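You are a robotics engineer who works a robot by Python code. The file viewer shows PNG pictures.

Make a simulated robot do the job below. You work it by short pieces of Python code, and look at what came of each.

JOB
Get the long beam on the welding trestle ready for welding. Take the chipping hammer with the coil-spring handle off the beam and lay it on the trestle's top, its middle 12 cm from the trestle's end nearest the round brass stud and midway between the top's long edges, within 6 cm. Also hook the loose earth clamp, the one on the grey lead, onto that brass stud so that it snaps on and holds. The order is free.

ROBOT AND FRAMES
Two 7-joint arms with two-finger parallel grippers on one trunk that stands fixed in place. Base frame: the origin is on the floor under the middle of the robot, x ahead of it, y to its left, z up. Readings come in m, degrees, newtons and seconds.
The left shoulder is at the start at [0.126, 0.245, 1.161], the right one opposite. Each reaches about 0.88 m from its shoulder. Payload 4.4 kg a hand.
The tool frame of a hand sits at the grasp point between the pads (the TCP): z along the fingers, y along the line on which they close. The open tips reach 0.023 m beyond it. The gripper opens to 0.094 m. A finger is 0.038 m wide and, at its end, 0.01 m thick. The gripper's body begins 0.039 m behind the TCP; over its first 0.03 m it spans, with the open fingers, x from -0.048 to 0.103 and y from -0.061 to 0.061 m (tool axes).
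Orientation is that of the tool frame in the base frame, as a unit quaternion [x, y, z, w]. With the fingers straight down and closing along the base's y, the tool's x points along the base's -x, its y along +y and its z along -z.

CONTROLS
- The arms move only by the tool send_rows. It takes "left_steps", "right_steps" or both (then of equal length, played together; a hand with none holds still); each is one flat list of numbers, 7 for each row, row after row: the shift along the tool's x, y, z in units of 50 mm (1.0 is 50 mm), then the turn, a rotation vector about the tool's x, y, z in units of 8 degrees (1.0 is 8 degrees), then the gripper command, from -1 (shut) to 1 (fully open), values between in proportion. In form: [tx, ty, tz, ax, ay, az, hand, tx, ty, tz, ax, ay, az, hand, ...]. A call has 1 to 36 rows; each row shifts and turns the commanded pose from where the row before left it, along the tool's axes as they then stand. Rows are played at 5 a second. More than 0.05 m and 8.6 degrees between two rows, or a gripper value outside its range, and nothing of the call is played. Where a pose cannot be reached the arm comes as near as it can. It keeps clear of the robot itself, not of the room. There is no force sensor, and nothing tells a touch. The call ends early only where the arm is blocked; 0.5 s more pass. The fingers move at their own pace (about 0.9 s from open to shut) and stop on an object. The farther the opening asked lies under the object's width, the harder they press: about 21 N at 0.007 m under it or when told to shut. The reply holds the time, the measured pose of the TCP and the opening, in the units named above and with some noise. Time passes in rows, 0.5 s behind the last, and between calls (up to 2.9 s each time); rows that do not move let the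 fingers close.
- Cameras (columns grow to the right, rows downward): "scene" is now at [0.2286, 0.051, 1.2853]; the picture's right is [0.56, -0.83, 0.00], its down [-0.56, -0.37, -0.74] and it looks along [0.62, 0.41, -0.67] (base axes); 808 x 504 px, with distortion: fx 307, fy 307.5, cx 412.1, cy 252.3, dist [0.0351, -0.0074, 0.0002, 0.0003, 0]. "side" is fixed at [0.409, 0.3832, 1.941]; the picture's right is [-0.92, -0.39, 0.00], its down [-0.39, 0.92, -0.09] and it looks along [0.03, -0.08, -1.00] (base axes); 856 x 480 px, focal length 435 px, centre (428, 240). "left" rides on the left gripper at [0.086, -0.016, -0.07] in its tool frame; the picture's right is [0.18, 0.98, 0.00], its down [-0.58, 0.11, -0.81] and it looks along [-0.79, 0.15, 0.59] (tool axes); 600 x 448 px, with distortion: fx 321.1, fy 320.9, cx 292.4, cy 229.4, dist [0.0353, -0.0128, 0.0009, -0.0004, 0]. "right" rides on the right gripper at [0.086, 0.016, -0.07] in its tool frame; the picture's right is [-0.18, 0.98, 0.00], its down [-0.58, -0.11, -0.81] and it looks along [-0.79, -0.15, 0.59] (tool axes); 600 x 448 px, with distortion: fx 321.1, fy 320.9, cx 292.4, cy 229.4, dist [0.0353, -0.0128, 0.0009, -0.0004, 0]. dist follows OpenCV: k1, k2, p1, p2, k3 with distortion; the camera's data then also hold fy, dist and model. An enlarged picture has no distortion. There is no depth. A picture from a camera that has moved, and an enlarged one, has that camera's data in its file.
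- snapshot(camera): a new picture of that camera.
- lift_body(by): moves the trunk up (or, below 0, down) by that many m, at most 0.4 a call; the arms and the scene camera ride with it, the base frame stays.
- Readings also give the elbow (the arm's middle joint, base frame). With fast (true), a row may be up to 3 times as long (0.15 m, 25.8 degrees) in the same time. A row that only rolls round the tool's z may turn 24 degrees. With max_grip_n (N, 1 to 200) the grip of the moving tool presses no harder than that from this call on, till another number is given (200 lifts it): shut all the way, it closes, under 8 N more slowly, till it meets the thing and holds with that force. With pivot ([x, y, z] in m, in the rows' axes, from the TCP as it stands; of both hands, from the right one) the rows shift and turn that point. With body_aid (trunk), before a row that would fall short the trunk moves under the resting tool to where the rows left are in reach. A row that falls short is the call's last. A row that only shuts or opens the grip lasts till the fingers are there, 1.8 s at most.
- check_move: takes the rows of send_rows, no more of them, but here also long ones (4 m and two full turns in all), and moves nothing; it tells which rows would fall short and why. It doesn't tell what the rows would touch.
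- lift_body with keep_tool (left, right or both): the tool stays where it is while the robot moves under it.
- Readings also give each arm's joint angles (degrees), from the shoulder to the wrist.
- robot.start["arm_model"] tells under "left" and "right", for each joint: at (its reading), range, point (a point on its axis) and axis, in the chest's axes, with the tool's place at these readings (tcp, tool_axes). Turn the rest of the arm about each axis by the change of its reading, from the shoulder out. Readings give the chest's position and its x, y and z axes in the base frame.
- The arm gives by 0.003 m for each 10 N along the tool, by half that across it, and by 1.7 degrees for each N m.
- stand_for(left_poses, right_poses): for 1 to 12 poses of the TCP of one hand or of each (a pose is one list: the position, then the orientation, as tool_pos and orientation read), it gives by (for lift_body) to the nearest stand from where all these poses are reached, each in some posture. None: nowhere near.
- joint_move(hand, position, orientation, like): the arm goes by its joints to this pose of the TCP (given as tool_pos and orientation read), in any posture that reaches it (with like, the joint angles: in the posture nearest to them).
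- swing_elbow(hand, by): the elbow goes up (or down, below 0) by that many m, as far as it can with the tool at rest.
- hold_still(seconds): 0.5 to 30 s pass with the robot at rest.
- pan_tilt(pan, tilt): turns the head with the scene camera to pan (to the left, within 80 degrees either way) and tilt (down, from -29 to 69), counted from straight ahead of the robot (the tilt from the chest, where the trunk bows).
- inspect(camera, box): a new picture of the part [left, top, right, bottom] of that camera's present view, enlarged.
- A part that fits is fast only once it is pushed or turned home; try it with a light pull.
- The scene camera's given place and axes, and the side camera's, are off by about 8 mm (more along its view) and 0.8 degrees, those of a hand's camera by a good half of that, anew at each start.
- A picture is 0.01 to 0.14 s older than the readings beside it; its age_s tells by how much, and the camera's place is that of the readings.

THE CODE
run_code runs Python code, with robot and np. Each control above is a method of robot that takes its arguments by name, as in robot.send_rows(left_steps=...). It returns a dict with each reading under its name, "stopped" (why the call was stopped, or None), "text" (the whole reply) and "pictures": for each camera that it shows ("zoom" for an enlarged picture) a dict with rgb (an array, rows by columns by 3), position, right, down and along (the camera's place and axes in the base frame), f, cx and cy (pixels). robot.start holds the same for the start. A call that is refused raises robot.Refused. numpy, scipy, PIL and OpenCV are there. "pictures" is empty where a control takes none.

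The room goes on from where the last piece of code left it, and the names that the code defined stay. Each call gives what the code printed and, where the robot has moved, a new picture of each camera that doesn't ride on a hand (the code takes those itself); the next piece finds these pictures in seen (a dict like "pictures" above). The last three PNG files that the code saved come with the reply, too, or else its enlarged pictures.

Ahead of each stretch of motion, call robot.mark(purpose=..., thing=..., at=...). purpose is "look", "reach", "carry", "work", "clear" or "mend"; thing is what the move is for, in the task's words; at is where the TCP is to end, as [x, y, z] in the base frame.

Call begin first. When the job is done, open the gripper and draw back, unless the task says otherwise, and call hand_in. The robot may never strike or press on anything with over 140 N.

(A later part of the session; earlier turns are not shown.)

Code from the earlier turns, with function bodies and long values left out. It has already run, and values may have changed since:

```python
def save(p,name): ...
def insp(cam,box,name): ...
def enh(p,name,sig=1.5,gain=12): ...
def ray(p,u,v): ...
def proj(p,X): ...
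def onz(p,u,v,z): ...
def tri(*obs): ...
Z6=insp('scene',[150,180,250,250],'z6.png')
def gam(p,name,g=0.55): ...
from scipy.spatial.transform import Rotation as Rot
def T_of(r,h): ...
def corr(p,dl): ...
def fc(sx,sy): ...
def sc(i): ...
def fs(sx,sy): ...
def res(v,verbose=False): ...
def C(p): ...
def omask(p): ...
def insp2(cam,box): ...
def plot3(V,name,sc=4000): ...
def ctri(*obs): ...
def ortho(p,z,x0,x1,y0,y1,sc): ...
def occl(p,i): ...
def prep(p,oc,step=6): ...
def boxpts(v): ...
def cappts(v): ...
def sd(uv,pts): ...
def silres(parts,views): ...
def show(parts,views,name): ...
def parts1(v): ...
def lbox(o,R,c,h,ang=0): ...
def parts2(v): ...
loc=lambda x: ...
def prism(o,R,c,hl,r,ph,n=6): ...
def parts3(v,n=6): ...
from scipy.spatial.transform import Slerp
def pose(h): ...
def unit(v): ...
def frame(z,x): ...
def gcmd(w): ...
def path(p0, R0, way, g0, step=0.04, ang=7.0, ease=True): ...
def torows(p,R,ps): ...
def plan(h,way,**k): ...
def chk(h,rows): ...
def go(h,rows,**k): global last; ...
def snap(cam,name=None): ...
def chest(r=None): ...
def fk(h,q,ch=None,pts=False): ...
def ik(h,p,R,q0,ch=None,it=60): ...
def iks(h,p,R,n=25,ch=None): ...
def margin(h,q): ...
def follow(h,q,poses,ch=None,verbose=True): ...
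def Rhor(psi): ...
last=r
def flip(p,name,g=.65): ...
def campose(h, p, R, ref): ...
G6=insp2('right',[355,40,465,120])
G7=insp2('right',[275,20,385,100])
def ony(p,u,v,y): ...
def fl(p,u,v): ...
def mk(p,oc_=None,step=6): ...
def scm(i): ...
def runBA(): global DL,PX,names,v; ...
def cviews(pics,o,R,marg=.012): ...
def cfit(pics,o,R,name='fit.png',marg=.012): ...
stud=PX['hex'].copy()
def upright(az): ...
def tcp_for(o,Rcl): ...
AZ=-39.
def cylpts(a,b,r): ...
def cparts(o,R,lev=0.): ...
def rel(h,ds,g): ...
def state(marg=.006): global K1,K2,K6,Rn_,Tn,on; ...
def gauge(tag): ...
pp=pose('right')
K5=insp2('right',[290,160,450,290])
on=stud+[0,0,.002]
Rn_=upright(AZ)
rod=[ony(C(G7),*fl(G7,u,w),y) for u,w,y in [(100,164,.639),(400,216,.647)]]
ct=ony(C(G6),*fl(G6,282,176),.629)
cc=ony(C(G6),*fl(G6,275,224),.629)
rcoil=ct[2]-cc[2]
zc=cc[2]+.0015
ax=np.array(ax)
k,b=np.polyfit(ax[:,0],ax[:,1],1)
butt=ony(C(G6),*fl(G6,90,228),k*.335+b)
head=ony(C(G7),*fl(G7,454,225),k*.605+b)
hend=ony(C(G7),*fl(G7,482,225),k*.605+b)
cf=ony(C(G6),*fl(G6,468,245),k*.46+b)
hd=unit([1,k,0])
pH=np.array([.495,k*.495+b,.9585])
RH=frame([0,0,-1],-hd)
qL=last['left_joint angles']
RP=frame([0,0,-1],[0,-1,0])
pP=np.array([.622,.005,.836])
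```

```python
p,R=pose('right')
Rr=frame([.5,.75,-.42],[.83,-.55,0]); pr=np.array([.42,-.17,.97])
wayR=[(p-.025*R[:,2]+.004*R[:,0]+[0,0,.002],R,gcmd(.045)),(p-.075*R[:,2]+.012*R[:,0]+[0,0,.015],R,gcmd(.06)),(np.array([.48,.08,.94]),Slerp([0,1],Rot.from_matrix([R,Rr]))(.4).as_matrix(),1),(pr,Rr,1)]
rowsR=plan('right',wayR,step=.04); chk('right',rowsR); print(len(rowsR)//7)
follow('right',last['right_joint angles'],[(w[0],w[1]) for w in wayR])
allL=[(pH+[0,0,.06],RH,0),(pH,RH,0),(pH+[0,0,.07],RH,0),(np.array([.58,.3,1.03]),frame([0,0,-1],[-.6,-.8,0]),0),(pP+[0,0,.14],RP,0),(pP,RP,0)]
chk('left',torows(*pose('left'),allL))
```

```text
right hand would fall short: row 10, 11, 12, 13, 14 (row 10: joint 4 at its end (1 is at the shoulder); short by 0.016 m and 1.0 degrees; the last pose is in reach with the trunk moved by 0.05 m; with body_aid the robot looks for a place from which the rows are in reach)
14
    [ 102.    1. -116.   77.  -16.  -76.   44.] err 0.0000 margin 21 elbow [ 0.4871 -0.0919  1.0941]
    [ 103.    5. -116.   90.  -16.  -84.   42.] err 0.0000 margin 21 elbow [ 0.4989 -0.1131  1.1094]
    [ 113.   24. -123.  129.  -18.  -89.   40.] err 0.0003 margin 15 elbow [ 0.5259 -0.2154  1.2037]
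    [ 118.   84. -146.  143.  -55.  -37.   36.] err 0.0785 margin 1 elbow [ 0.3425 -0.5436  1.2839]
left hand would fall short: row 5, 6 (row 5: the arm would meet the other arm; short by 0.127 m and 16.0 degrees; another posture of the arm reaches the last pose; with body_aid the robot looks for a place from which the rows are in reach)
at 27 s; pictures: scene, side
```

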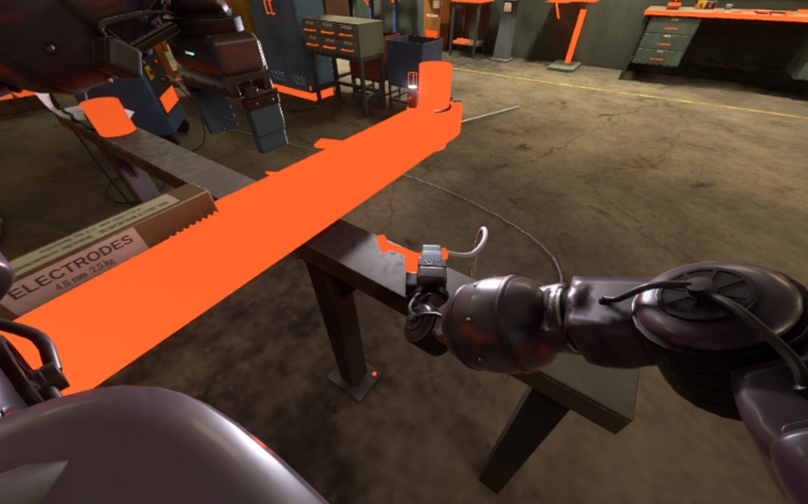

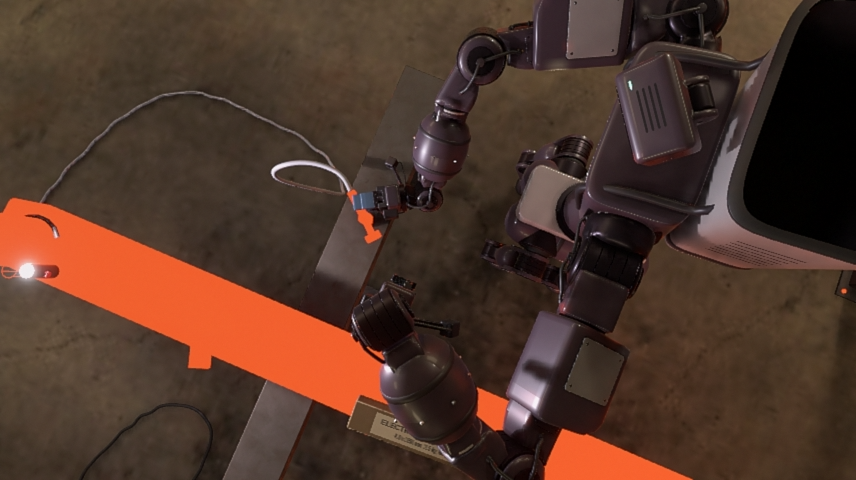

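```python
Rr=frame([.62,.45,-.64],[.6,-.8,0]); pr=np.array([.55,-.33,.92])
wayR=[(p-.025*R[:,2]+.004*R[:,0]+[0,0,.002],R,gcmd(.045)),(p-.07*R[:,2]+.015*R[:,0]+[0,0,.015],R,gcmd(.06)),(np.array([.54,.05,.93]),Slerp([0,1],Rot.from_matrix([R,Rr]))(.4).as_matrix(),1),(pr,Rr,1)]
rowsR=plan('right',wayR,step=.04); chk('right',rowsR); print(len(rowsR)//7, np.array(rowsR).reshape(-1,7)[:4])
follow('right',last['right_joint angles'],[(w[0],w[1]) for w in wayR])
wayL=[(pH+[0,0,.075],RH,gcmd(.045)),(pH+[0,0,.035],RH,gcmd(.04))]
rowsL=plan('left',wayL,step=.03); print(len(rowsL)//7); chk('left',rowsL)
```

```text
every row is in reach
17 [[ 0.0663 -0.0319 -0.43   -0.      0.     -0.     -0.088 ]
 [ 0.1404 -0.1945 -0.7782  0.      0.      0.      0.1967]
 [ 0.3792 -0.2512 -0.5703 -0.3094 -0.0389 -0.023   0.3876]
 [ 0.4943 -0.2764 -0.5681 -0.4444 -0.0559 -0.033   0.547 ]]
    [ 102.    1. -116.   77.  -16.  -76.   44.] err 0.0000 margin 21 elbow [ 0.4871 -0.0919  1.0941]
    [ 103.    5. -116.   89.  -16.  -83.   42.] err 0.0000 margin 21 elbow [ 0.4994 -0.114   1.11  ]
    [ 112.   30. -121.  125.  -11.  -81.   41.] err 0.0000 margin 19 elbow [ 0.5253 -0.2557  1.2144]
    [ 120.   93. -145.  127.  -38.  -16.   37.] err 0.0000 margin 2 elbow [ 0.2933 -0.5686  1.2859]
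10
every row is in reach
at 27 s; pictures: scene, side
```

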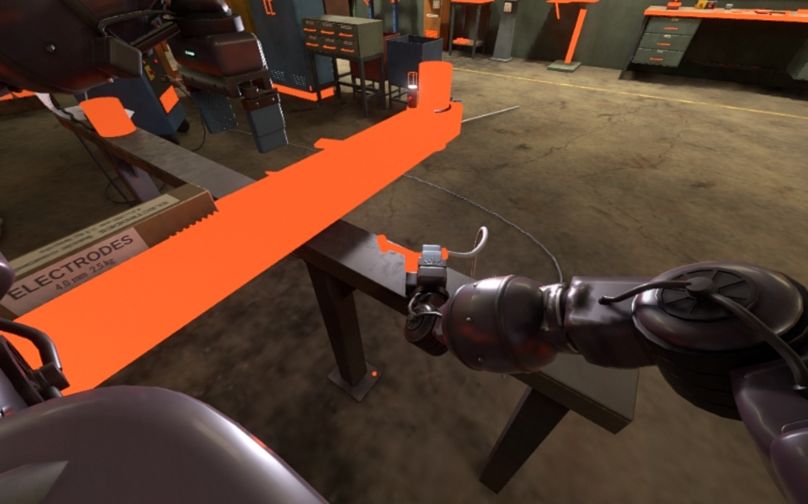

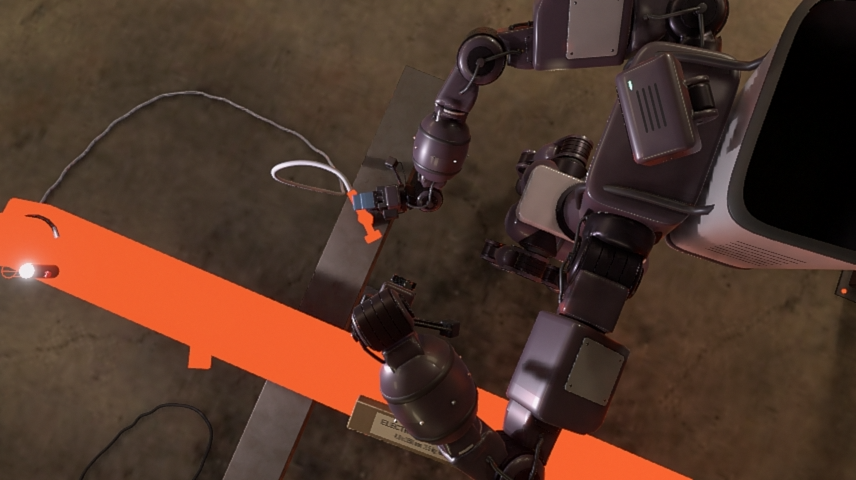

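```python
robot.mark(purpose='clear',thing='earth clamp',at=[float(x) for x in pr])
go('right',rowsR)
K1=insp2('scene',[360,215,500,310]); gam(K1,'k1.png',.6)
K2=insp2('side',[320,170,410,260]);K6=insp2('left',[60,20,230,150])
on,Rn_=cfit([K1,K2,K6],on,Rn_,marg=.004); print(on-stud)
chk('left',torows(*pose('left'),allL))
```

```text
right 17 rows; stopped: None pos [0.5472, -0.3274, 0.9201] w 0.0942 q [105.0, 96.8, -126.9, 128.3, -19.7, -13.9, 16.4] elbow [0.2755, -0.581, 1.2636] t 31.1
cost 429 n 582 o [0.6118 0.3007 0.8301] lever -0.5 
axes [[-0.001, -0.005, 1.0], [-0.77, 0.638, 0.002], [-0.638, -0.77, -0.004]]
[-0.0005 -0.0002  0.0024]
every row is in reach
at 31 s; pictures: scene, side, k1.png, fit.png
```

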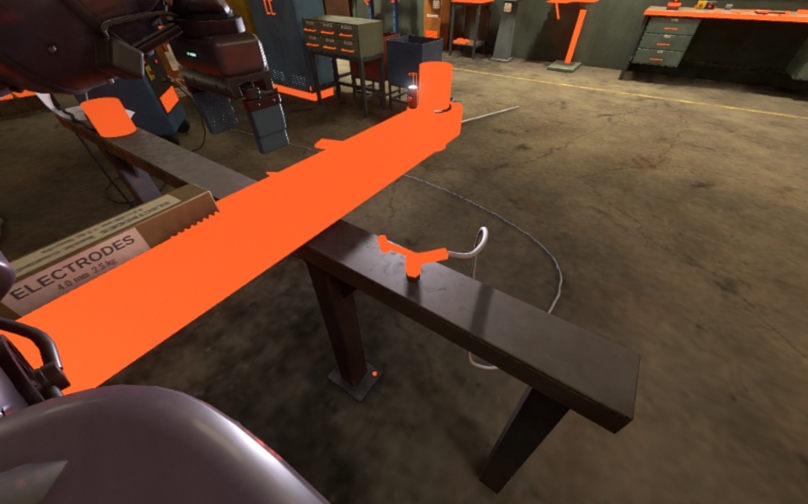

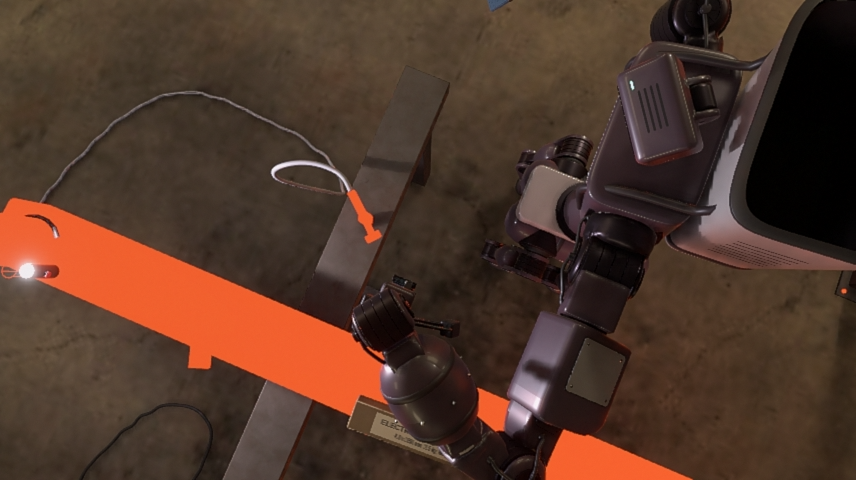

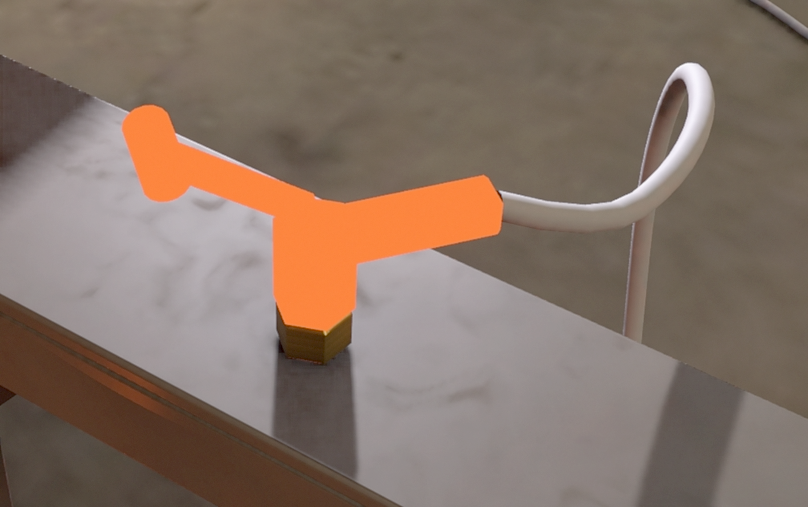

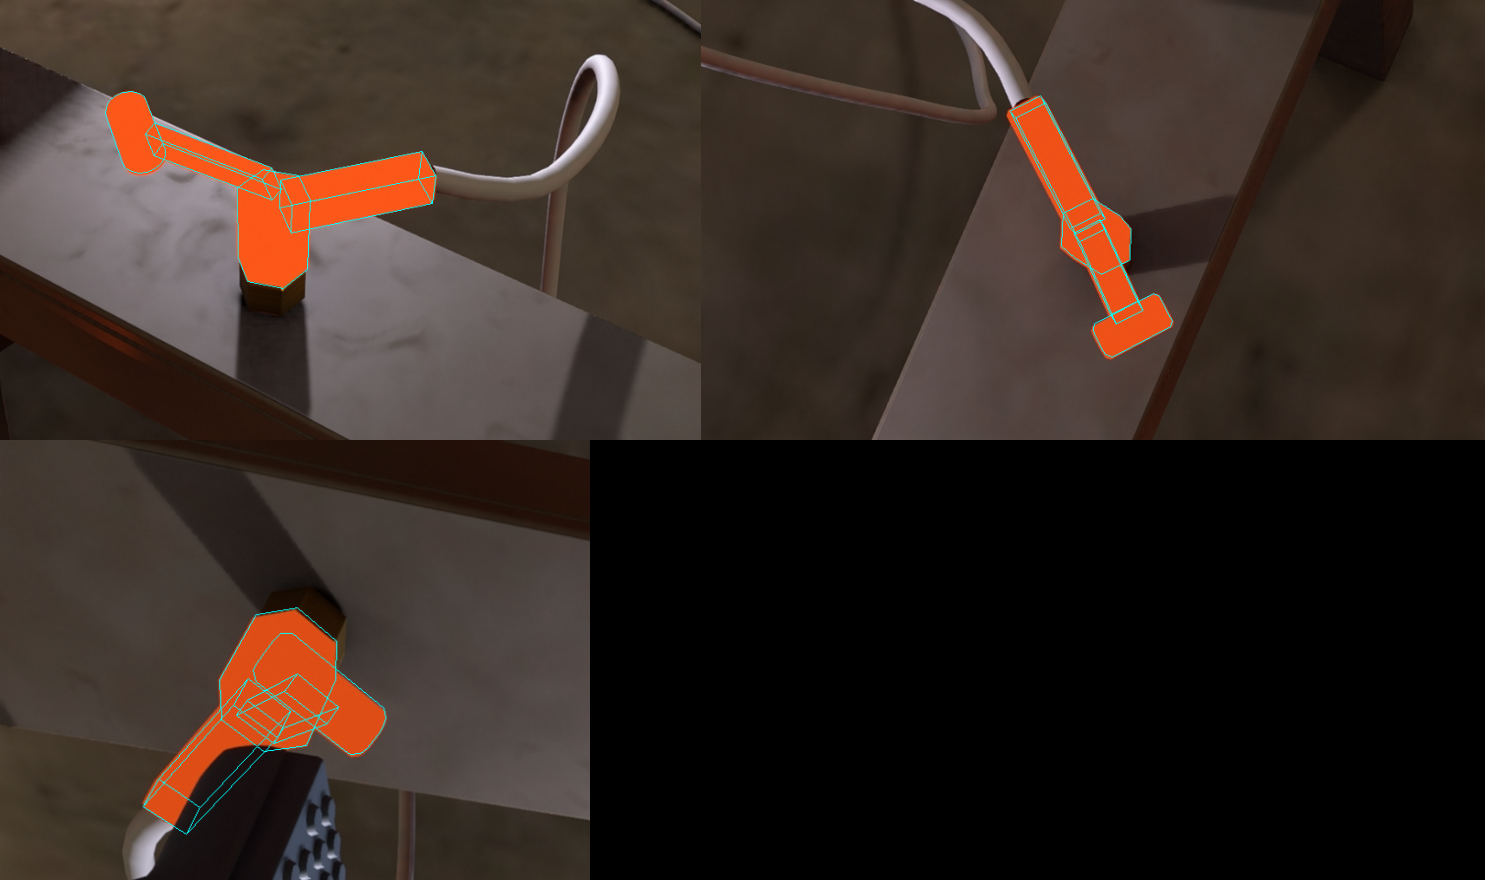

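```python
rowsL=plan('left',[(pH+[0,-.004,.07],RH,gcmd(.045)),(pH,RH,gcmd(.04))],step=.03); chk('left',rowsL)
robot.mark(purpose='reach',thing='chipping hammer',at=[float(x) for x in pH])
go('left',rowsL); print('planned',pH)
L2=snap('left'); flip(L2,'l2.png',.7)
M1=insp2('scene',[170,130,310,240]); gam(M1,'m1.png',.7)
```

```text
every row is in reach
left 11 rows; stopped: stopped in row 11 (left hand): the arm was blocked; the commanded pose is now the measured one pos [0.4966, 0.6369, 0.9825] w 0.0415 q [-7.4, 94.5, 16.5, 93.2, 94.3, -81.9, 8.2] elbow [0.1526, 0.6176, 1.1892] t 33.9
planned [0.495  0.6364 0.9585]
at 34 s; pictures: scene, side, l2.png, m1.png
```

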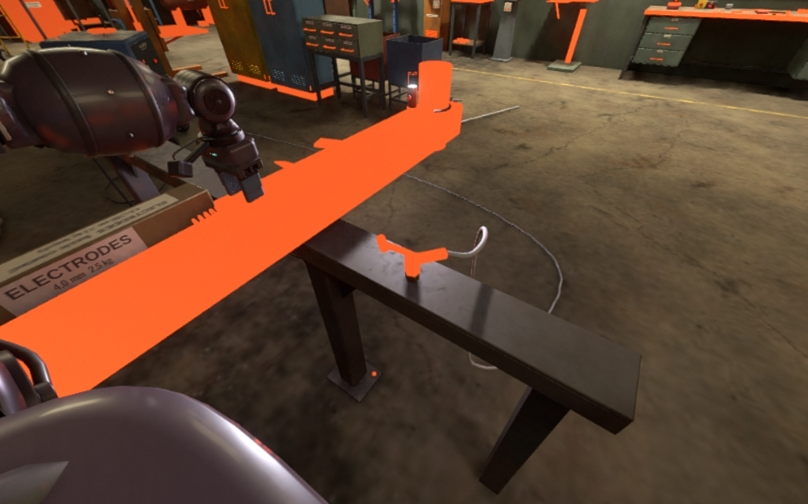

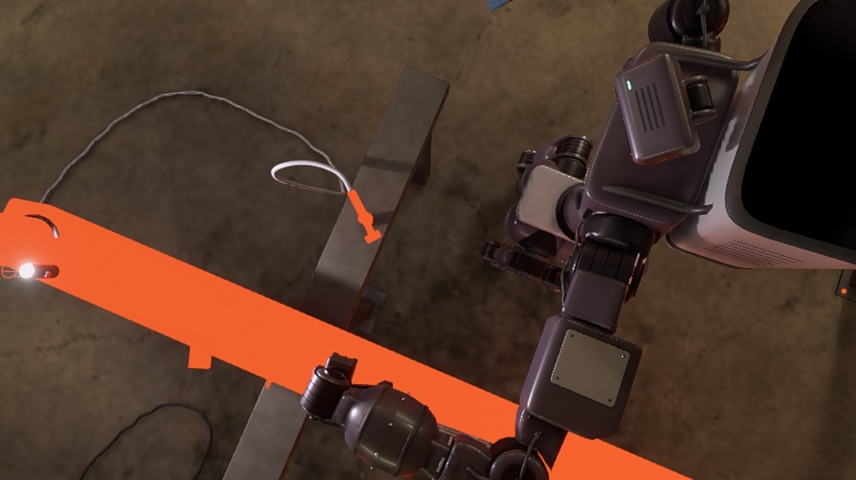

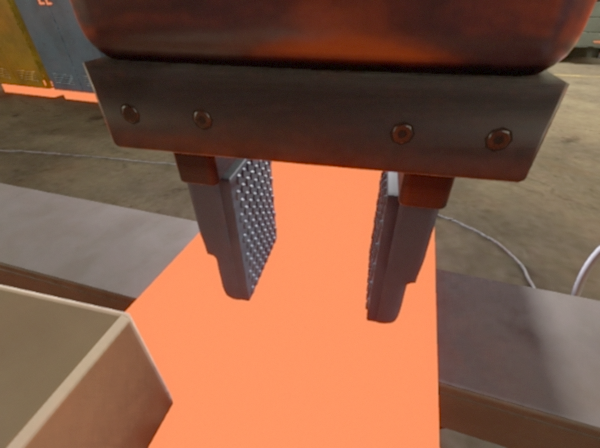

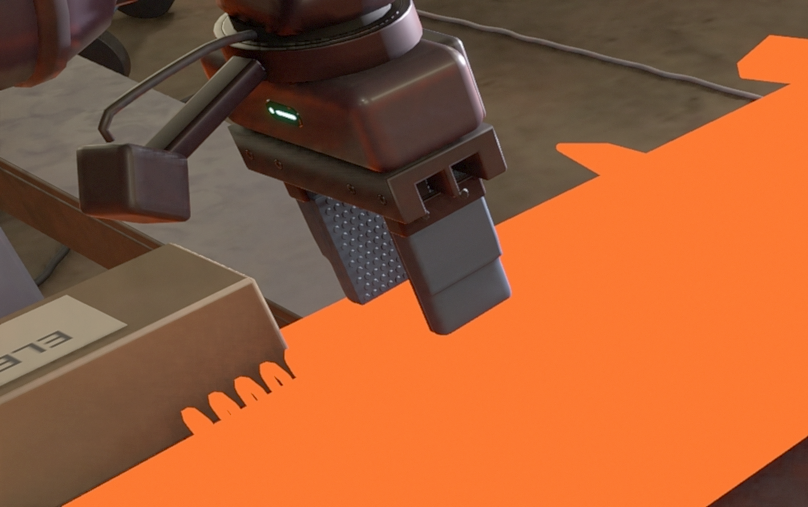

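```python
print(last['text'])
M2=insp2('scene',[170,185,250,240]); gam(M2,'m2.png',.7)
M3=insp2('side',[230,340,350,420]); gam(M3,'m3.png',.7)
M4=insp2('scene',[250,135,350,195]); gam(M4,'m4.png',.7)
```

```text
clock: 33.9
left_tool_pos: [0.4966, 0.6369, 0.9825]
left_orientation: [-0.051, 0.999, 0.002, 0.002]
left_gripper_width: 0.0415
left_joint angles: [-7.4, 94.5, 16.5, 93.2, 94.3, -81.9, 8.2]
left_elbow: [0.1526, 0.6176, 1.1892]
right_tool_pos: [0.5471, -0.3271, 0.9202]
right_orientation: [0.807, -0.411, 0.197, -0.376]
right_gripper_width: 0.0942
right_joint angles: [106.5, 97.4, -127.8, 128.8, -18.6, -14.0, 15.2]
right_elbow: [0.2746, -0.5817, 1.2631]
left joints allow a turn about the tool's z of: [180.0, -160.0]
trunk travel left (down, up): [-0.174, 0.215]
chest position: [0.1075, -0.0008, 1.1664]
chest axes: [[0.9564, 0.0001, -0.2922], [0.0, 1.0, 0.0003], [0.2922, -0.0003, 0.9564]]
head pan, tilt: [33.8, 42.0]
stopped in row 11 (left hand): the arm was blocked; the commanded pose is now the measured one
at 34 s; pictures: m2.png, m3.png, m4.png
```

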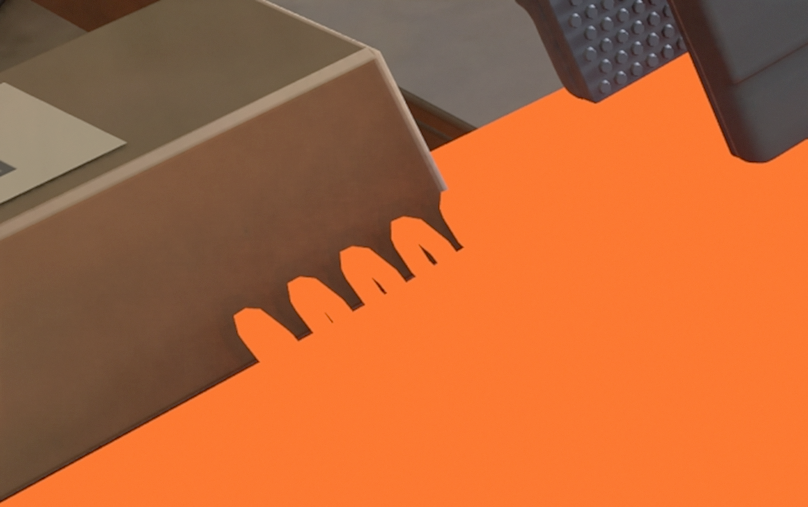

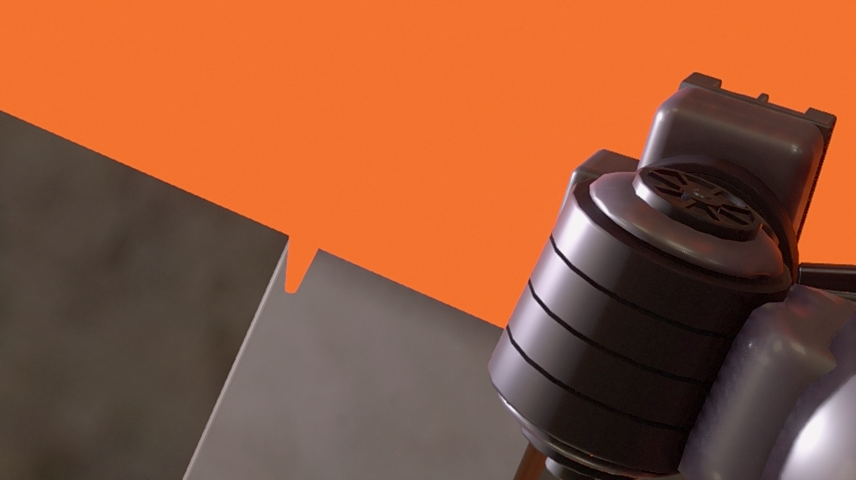

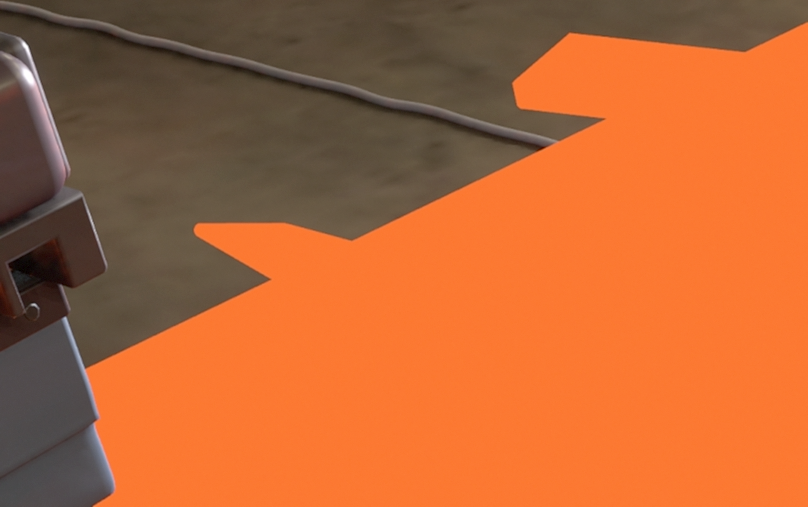

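```python
sp=ctri((M3,291,291),(M4,197,229)); print('spike',sp)
print('box corner',onz(C(M2),377,50,.9818),PX['boxtn'],'tab',onz(C(M4),569,33,.9406),PX['tab1'])
print('spike base mid',onz(C(M3),303,242,.9456))
ax2=[]
for u,w in [(249,307),(302,276),(355,246),(405,216)]:
    o,d=ray(C(M2),u,w); n=unit(np.cross([.99,.15,0],d)); n*=np.sign(n[2]); o2=o-n*rcoil; ax2.append(o2+d*(zc-o2[2])/d[2])
ax2=np.array(ax2); print(ax2,np.degrees(np.arctan(np.polyfit(ax2[:,0],ax2[:,1],1)[0])))
```

```text
spike (array([0.6455, 0.739 , 0.9461]), [0.0001, 0.0001])
box corner [0.4505 0.6751 0.9818] [0.45   0.6754 0.9818] tab [0.8283 0.7672 0.9406] [0.8278 0.7668 0.9406]
spike base mid [0.6489 0.7214 0.9456]
[[0.3973 0.6386 0.9466]
 [0.4091 0.6402 0.9466]
 [0.4212 0.6415 0.9466]
 [0.4332 0.6434 0.9466]] 7.447838441486832
at 34 s; pictures: none, as the robot has not moved
```

```python
hc=sp[0]-.068*np.array([-np.sin(np.radians(7.6)),np.cos(np.radians(7.6)),0])
hd=unit(np.r_[(hc-ax2[0])[:2],0]); print(hc,np.degrees(np.arctan2(hd[1],hd[0])))
pH=hc-.111*hd; pH[2]=.9585; RH=frame([0,0,-1],-hd); print(pH)
p,R=pose('left')
rowsL=plan('left',[(p+[0,0,.014],R,gcmd(.048)),(pH+[0,0,.036],RH,gcmd(.056))],step=.02)
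robot.mark(purpose='mend',thing='chipping hammer',at=[float(x) for x in pH])
go('left',rowsL)
M2=insp2('scene',[170,135,330,240]); gam(M2,'m2.png',.7)
M3=insp2('side',[230,340,350,420]); gam(M3,'m3.png',.7)
print(proj(C(M2),sp[0]),proj(C(M3),sp[0]),proj(C(M2),ax2[0]+[0,.007,.013]))
```

```text
[0.6545 0.6716 0.9461] 7.299988981550797
[0.5444 0.6575 0.9585]
left 5 rows; stopped: None pos [0.5461, 0.6572, 0.9944] w 0.0561 q [20.3, 94.2, -7.0, 82.5, 94.1, -85.9, 5.1] elbow [0.2027, 0.6127, 1.1809] t 36.1
[[517.1425 129.546 ]] [[291.1383 291.1948]] [[133.9367 399.9745]]
at 36 s; pictures: scene, side, m2.png, m3.png
```

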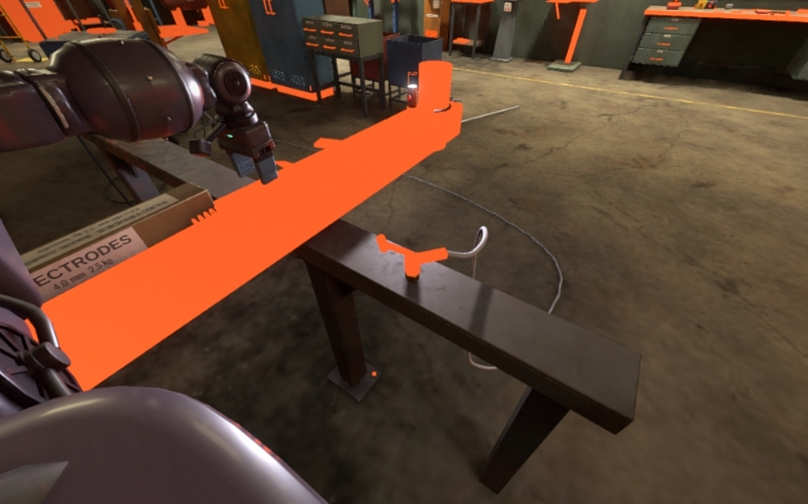

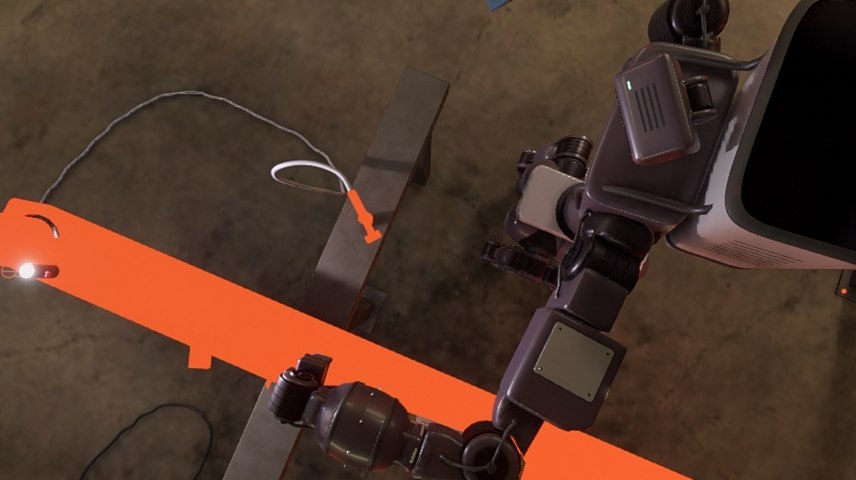

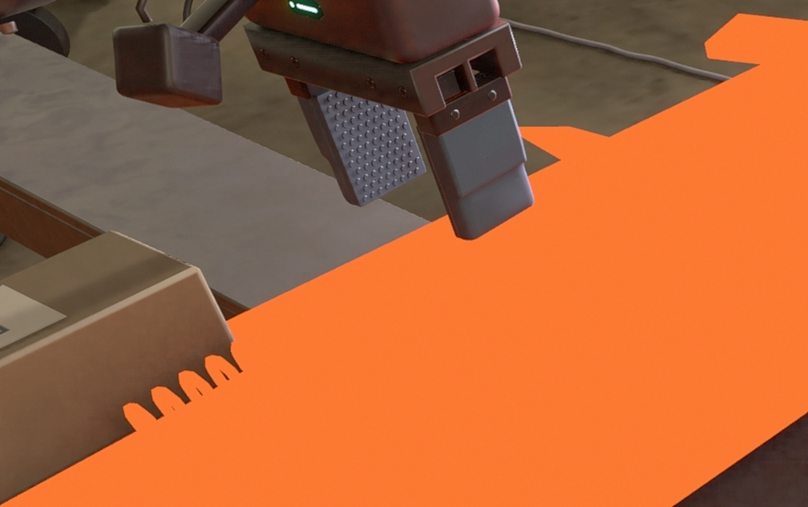

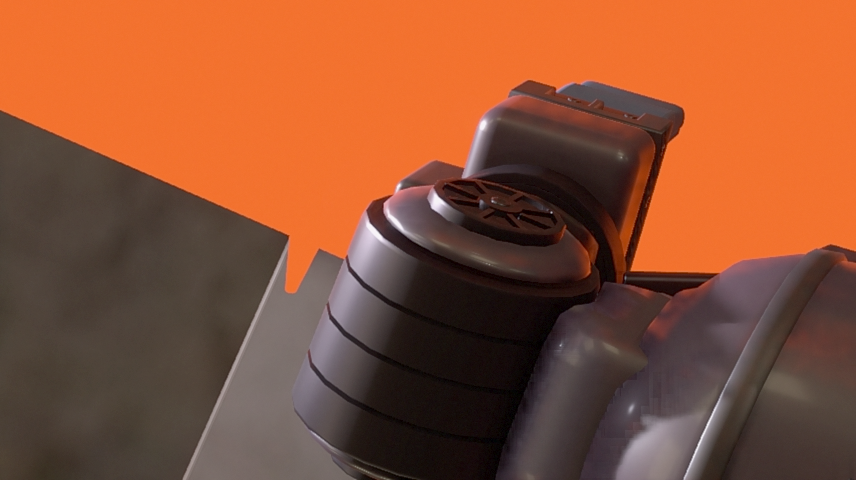

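```python
pH[2]=.960
robot.mark(purpose='reach',thing='chipping hammer',at=[float(x) for x in pH])
go('left',plan('left',[(pH,RH,gcmd(.05))],step=.012))
L3=snap('left'); flip(L3,'l3.png',.7)
M2=insp2('scene',[170,135,330,240]); gam(M2,'m2.png',.7)
```

```text
left 4 rows; stopped: None pos [0.5428, 0.6567, 0.9597] w 0.0499 q [19.4, 91.6, -8.4, 82.6, 91.8, -83.4, 5.7] elbow [0.1995, 0.6153, 1.1603] t 37.4
at 37 s; pictures: scene, side, l3.png, m2.png
```

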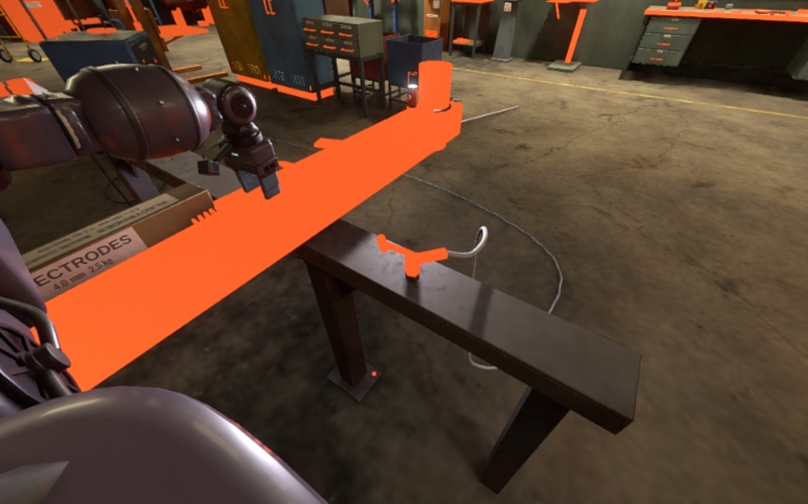

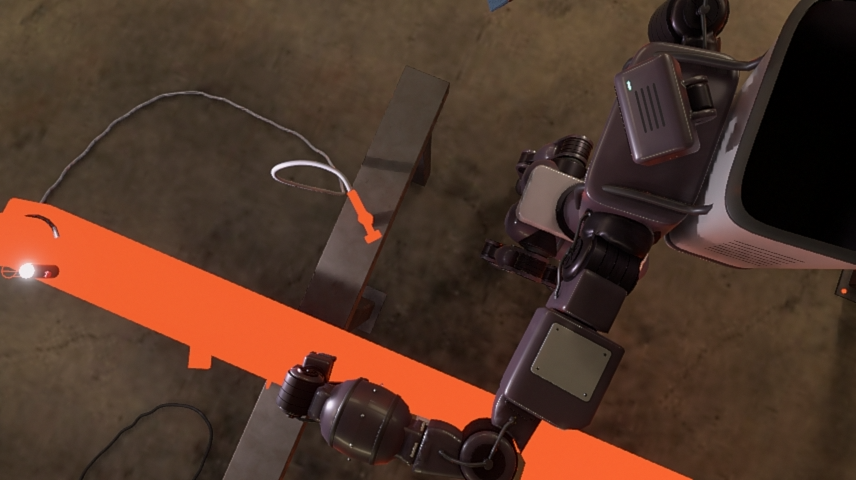

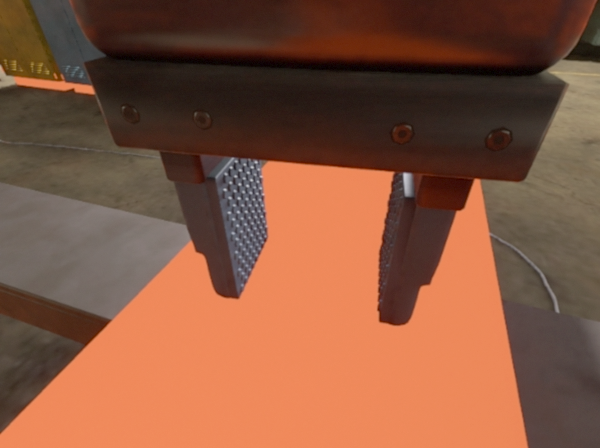

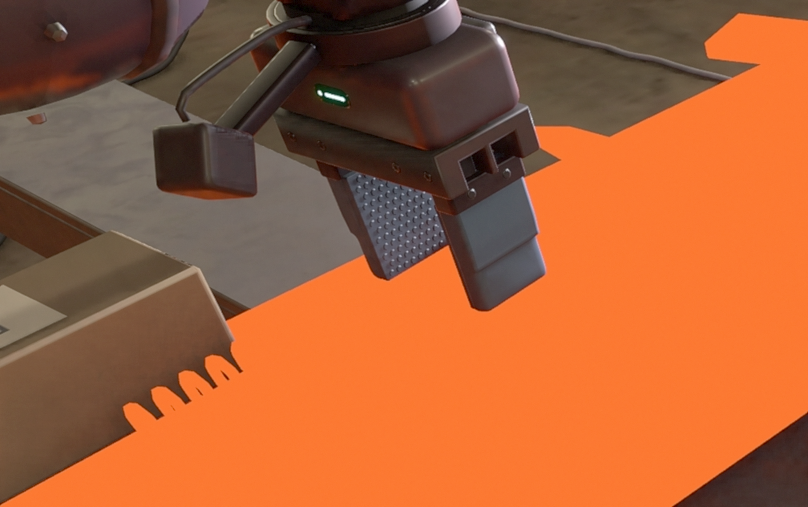

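```python
go('left',[0,0,0,0,0,0,-1]); Tgr=pose('left'); w=last['left_gripper_width']
if .005<w<.033:
    robot.mark(purpose='carry',thing='chipping hammer',at=[.622,.005,.836])
    p,R=pose('left')
    go('left',plan('left',[(p+[0,-.005,.065],R,-1)],step=.02))
L4=snap('left'); flip(L4,'l4.png',.7)
M2=insp2('scene',[160,110,340,240]); gam(M2,'m2.png',.7)
```

```text
left 1 rows; stopped: None pos [0.5428, 0.6567, 0.9598] w 0.0078 q [19.5, 91.6, -8.5, 82.6, 91.8, -83.4, 5.6] elbow [0.1996, 0.6126, 1.1592] t 38.6
left 5 rows; stopped: None pos [0.5422, 0.6513, 1.0248] w 0.0078 q [18.0, 97.3, -3.6, 83.8, 96.8, -87.3, 6.2] elbow [0.1989, 0.6116, 1.2011] t 40.2
at 40 s; pictures: scene, side, l4.png, m2.png
```

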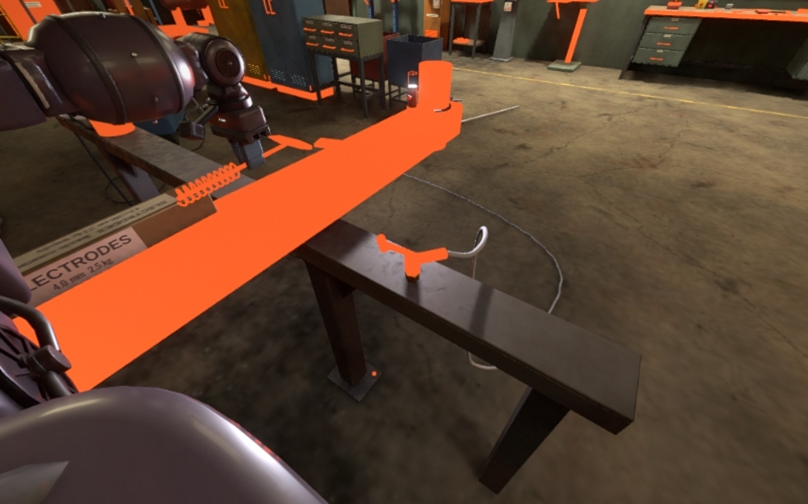

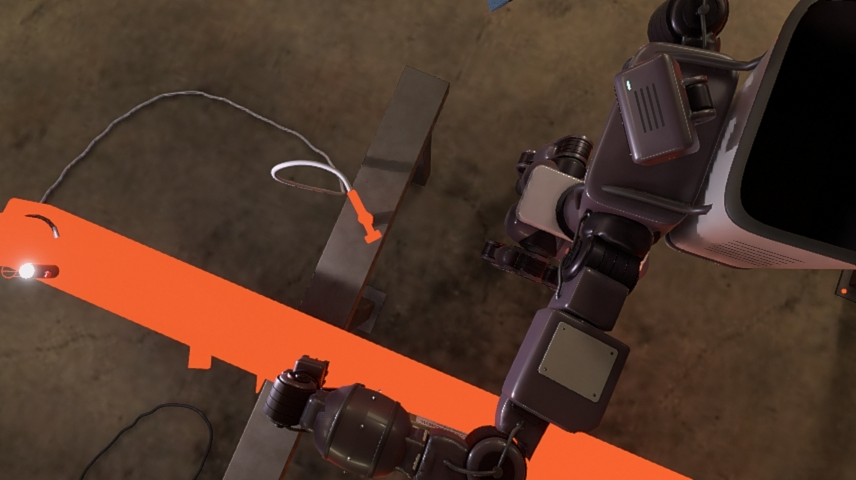

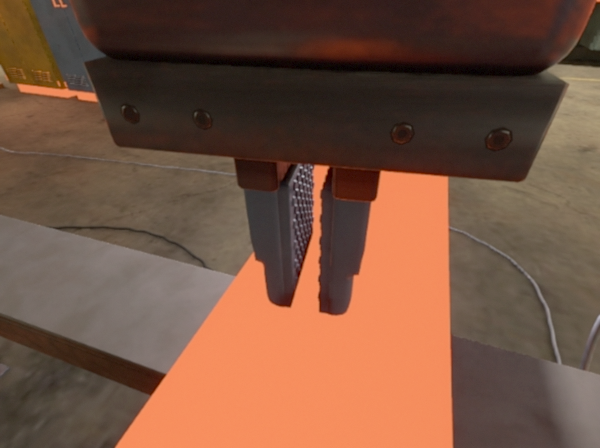

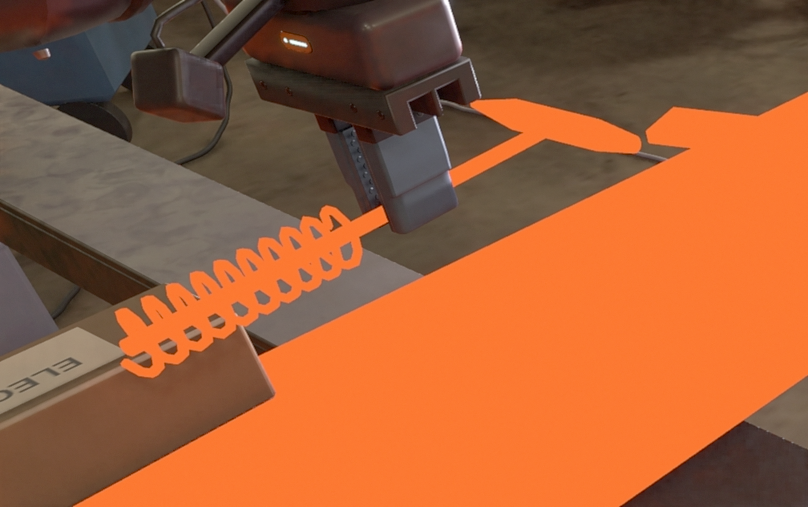

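```python
p,R=pose('left')
def onplane(pic,u,w,p0,n):
    o,d=ray(C(pic),u,w); return o+d*((p0-o)@n)/(d@n)
for nm,u,w in [('butt',121,349),('rod',375,219),('rod2',490,159),('head',549,125)]: print(nm,R.T@(onplane(M2,u,w,p,R[:,1])-p))
hz=p[2]-.014
for nm,u,w in [('chisel',641,144),('spike',470,105)]: print(nm,R.T@(onz(C(M2),u,w,hz)-p))
yend=-.1275; xm=.622
RP=frame([0,0,-1],[0,-1,0])
pP=np.array([xm,yend+.115+.018,.838])
Rm=Slerp([0,1],Rot.from_matrix([R,RP]))
wayC=[(np.array([.56,.50,1.045]),Rm(.22).as_matrix(),-1),(np.array([.60,.22,1.04]),Rm(.75).as_matrix(),-1),(np.array([xm,.03,.97]),RP,-1),(pP+[0,0,.02],RP,-1)]
rowsL=plan('left',wayC,step=.035,ang=6); print(len(rowsL)//7); chk('left',rowsL+[0,0,.5,0,0,0,-1])
```

```text
butt [ 0.1584 -0.      0.0137]
rod [ 0.0199 -0.      0.0146]
rod2 [-0.0605 -0.      0.0145]
head [-0.108   0.      0.0128]
chisel [-0.113  -0.0631  0.014 ]
spike [-0.1116  0.0655  0.014 ]
23
every row is in reach
at 40 s; pictures: scene, side
```

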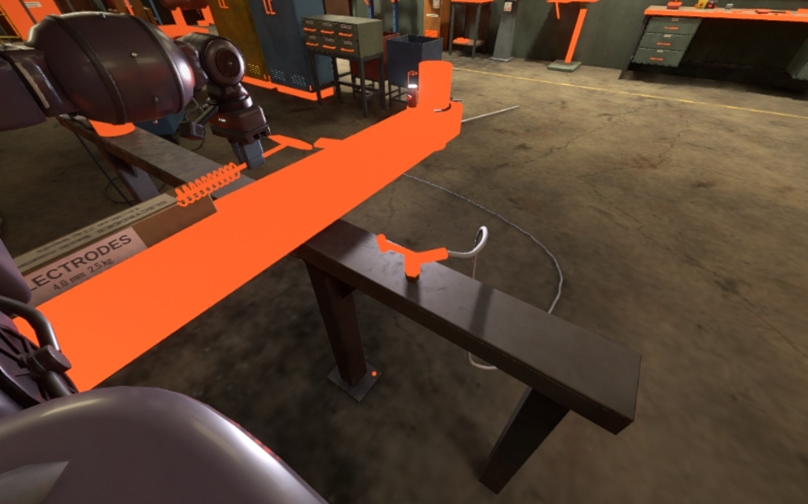

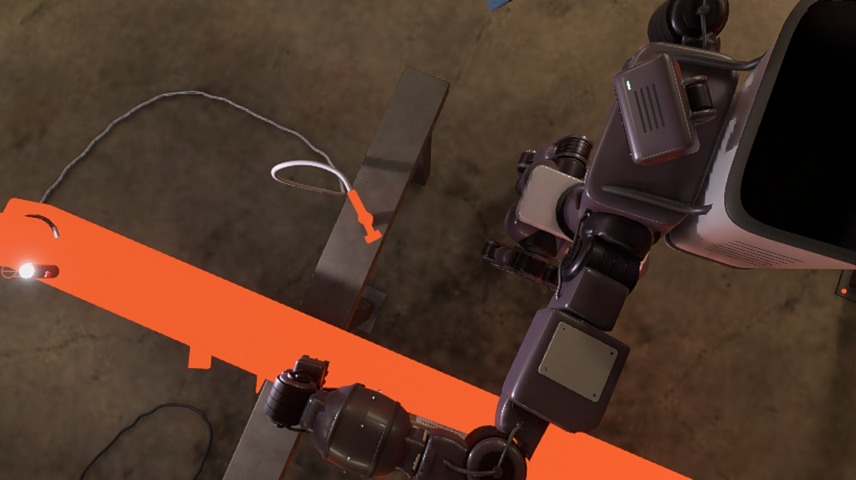

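```python
pP=np.array([xm,yend+.116+.019,.838])
wayC=[(np.array([.56,.50,1.04]),Rm(.22).as_matrix(),-1),(np.array([.60,.22,1.035]),Rm(.75).as_matrix(),-1),(np.array([xm,.04,.975]),Rm(.97).as_matrix(),-1),(pP+[0,0,.06],RP,-1)]
rowsL=plan('left',wayC,step=.035,ang=6)
robot.mark(purpose='carry',thing='chipping hammer',at=[float(x) for x in pP])
go('left',rowsL)
L5=snap('left'); flip(L5,'l5.png',.7)
N1=insp2('scene',[440,240,680,420]); gam(N1,'n1.png',.7)
```

```text
left 22 rows; stopped: None pos [0.6219, 0.0078, 0.8969] w 0.0078 q [81.1, 34.0, -62.8, 94.3, 71.1, -94.0, 163.2] elbow [0.4939, 0.3303, 1.0475] t 45.0
at 45 s; pictures: scene, side, l5.png, n1.png
```

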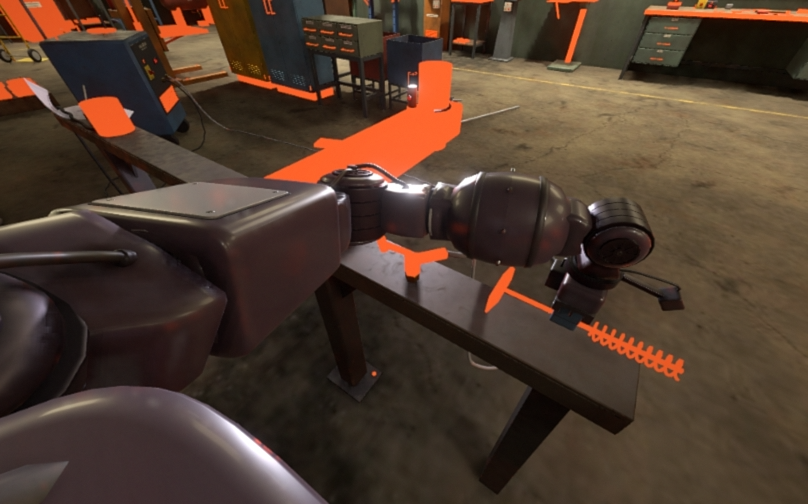

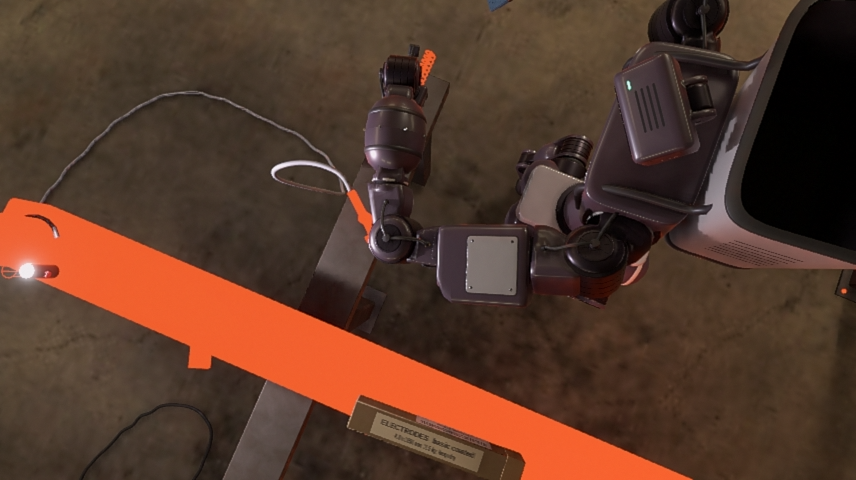

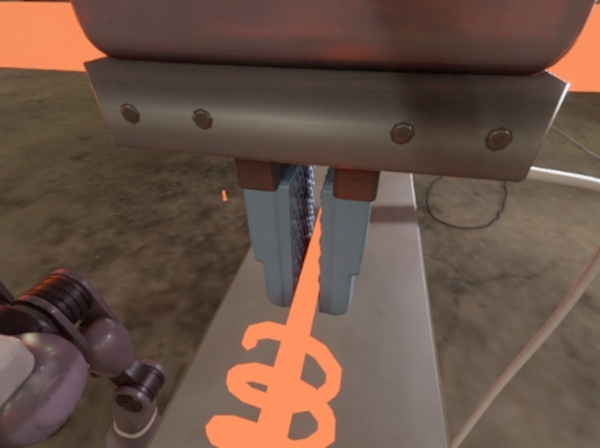

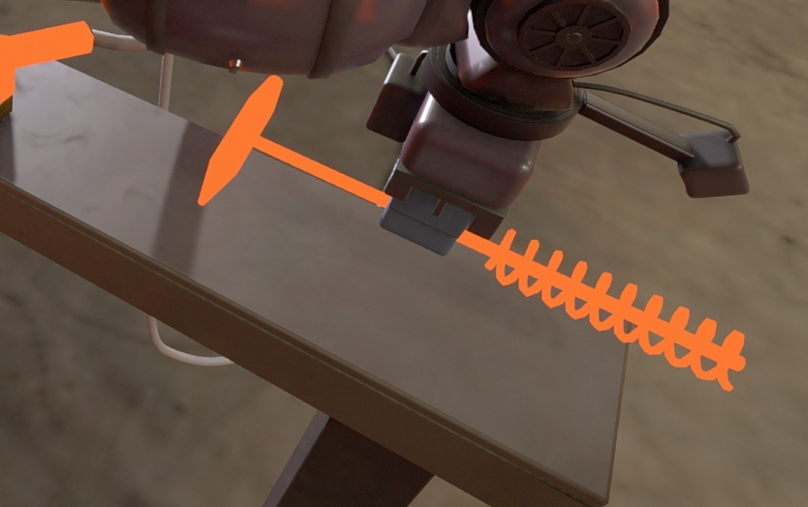

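```python
follow('left',last['left_joint angles'],[(np.array([xm,pP[1],.835]),RP)])
print('knob',cparts(on,Rn_)[3].min(0),cparts(on,Rn_)[3].max(0))
go('left',plan('left',[(np.array([xm,pP[1],.858]),RP,-1)],step=.018))
N1=insp2('scene',[300,170,680,420]); gam(N1,'n1.png',.7)
```

```text
[ 77.  32. -66.  90.  67. -88. 161.] err 0.0000 margin 9 elbow [0.4843 0.3252 1.0192]
knob [0.5483 0.3209 0.9155] [0.5819 0.3567 0.9335]
left 4 rows; stopped: None pos [0.6215, 0.0067, 0.8578] w 0.0078 q [78.4, 32.6, -64.5, 92.0, 67.7, -91.0, 162.5] elbow [0.4865, 0.3258, 1.0277] t 46.4
at 46 s; pictures: scene, side, n1.png
```

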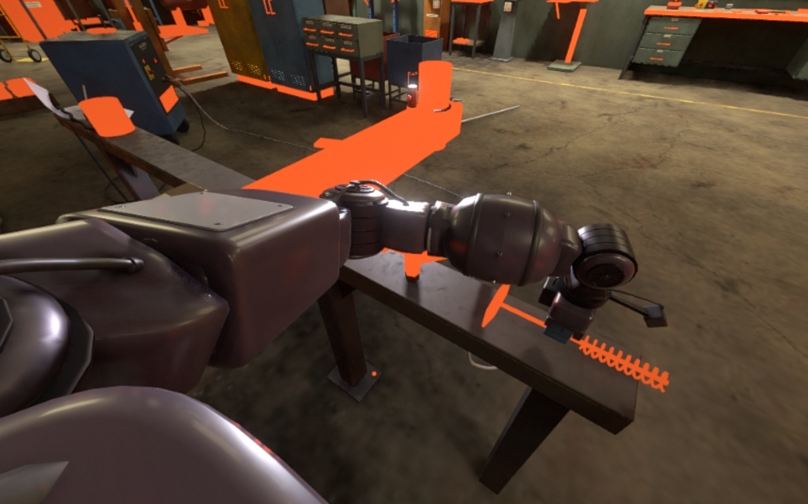

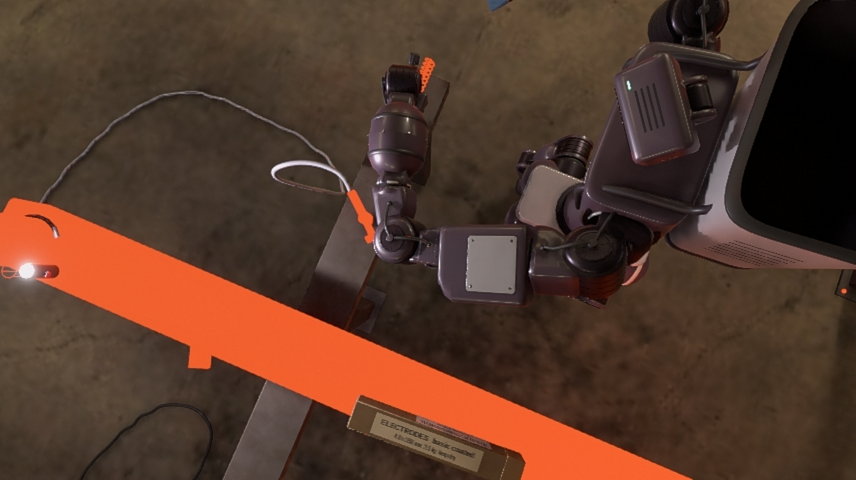

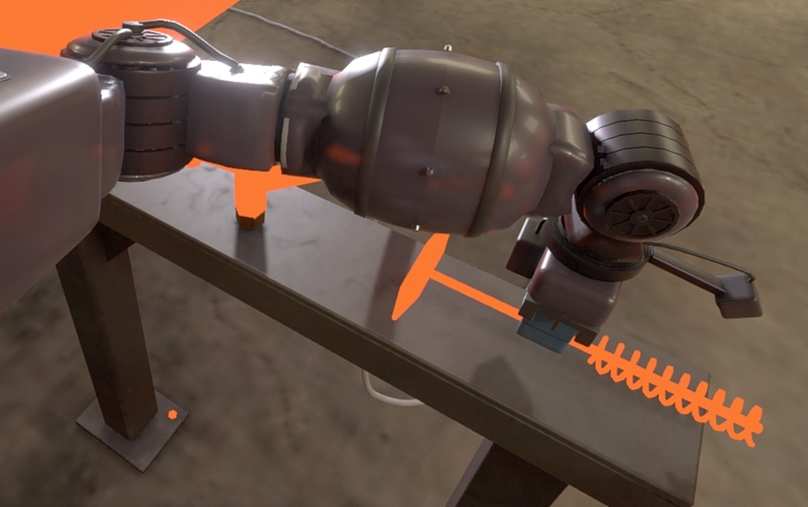

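```python
go('left',plan('left',[(np.array([xm,pP[1],.8348]),RP,-1)],step=.009))
L5=snap('left'); flip(L5,'l5.png',.7)
N1=insp2('scene',[460,270,680,420]); gam(N1,'n1.png',.7)
```

```text
left 4 rows; stopped: None pos [0.622, 0.0085, 0.8389] w 0.0078 q [76.5, 32.2, -64.7, 90.5, 66.6, -88.5, 160.6] elbow [0.4823, 0.3272, 1.0181] t 47.7
at 48 s; pictures: scene, side, l5.png, n1.png
```

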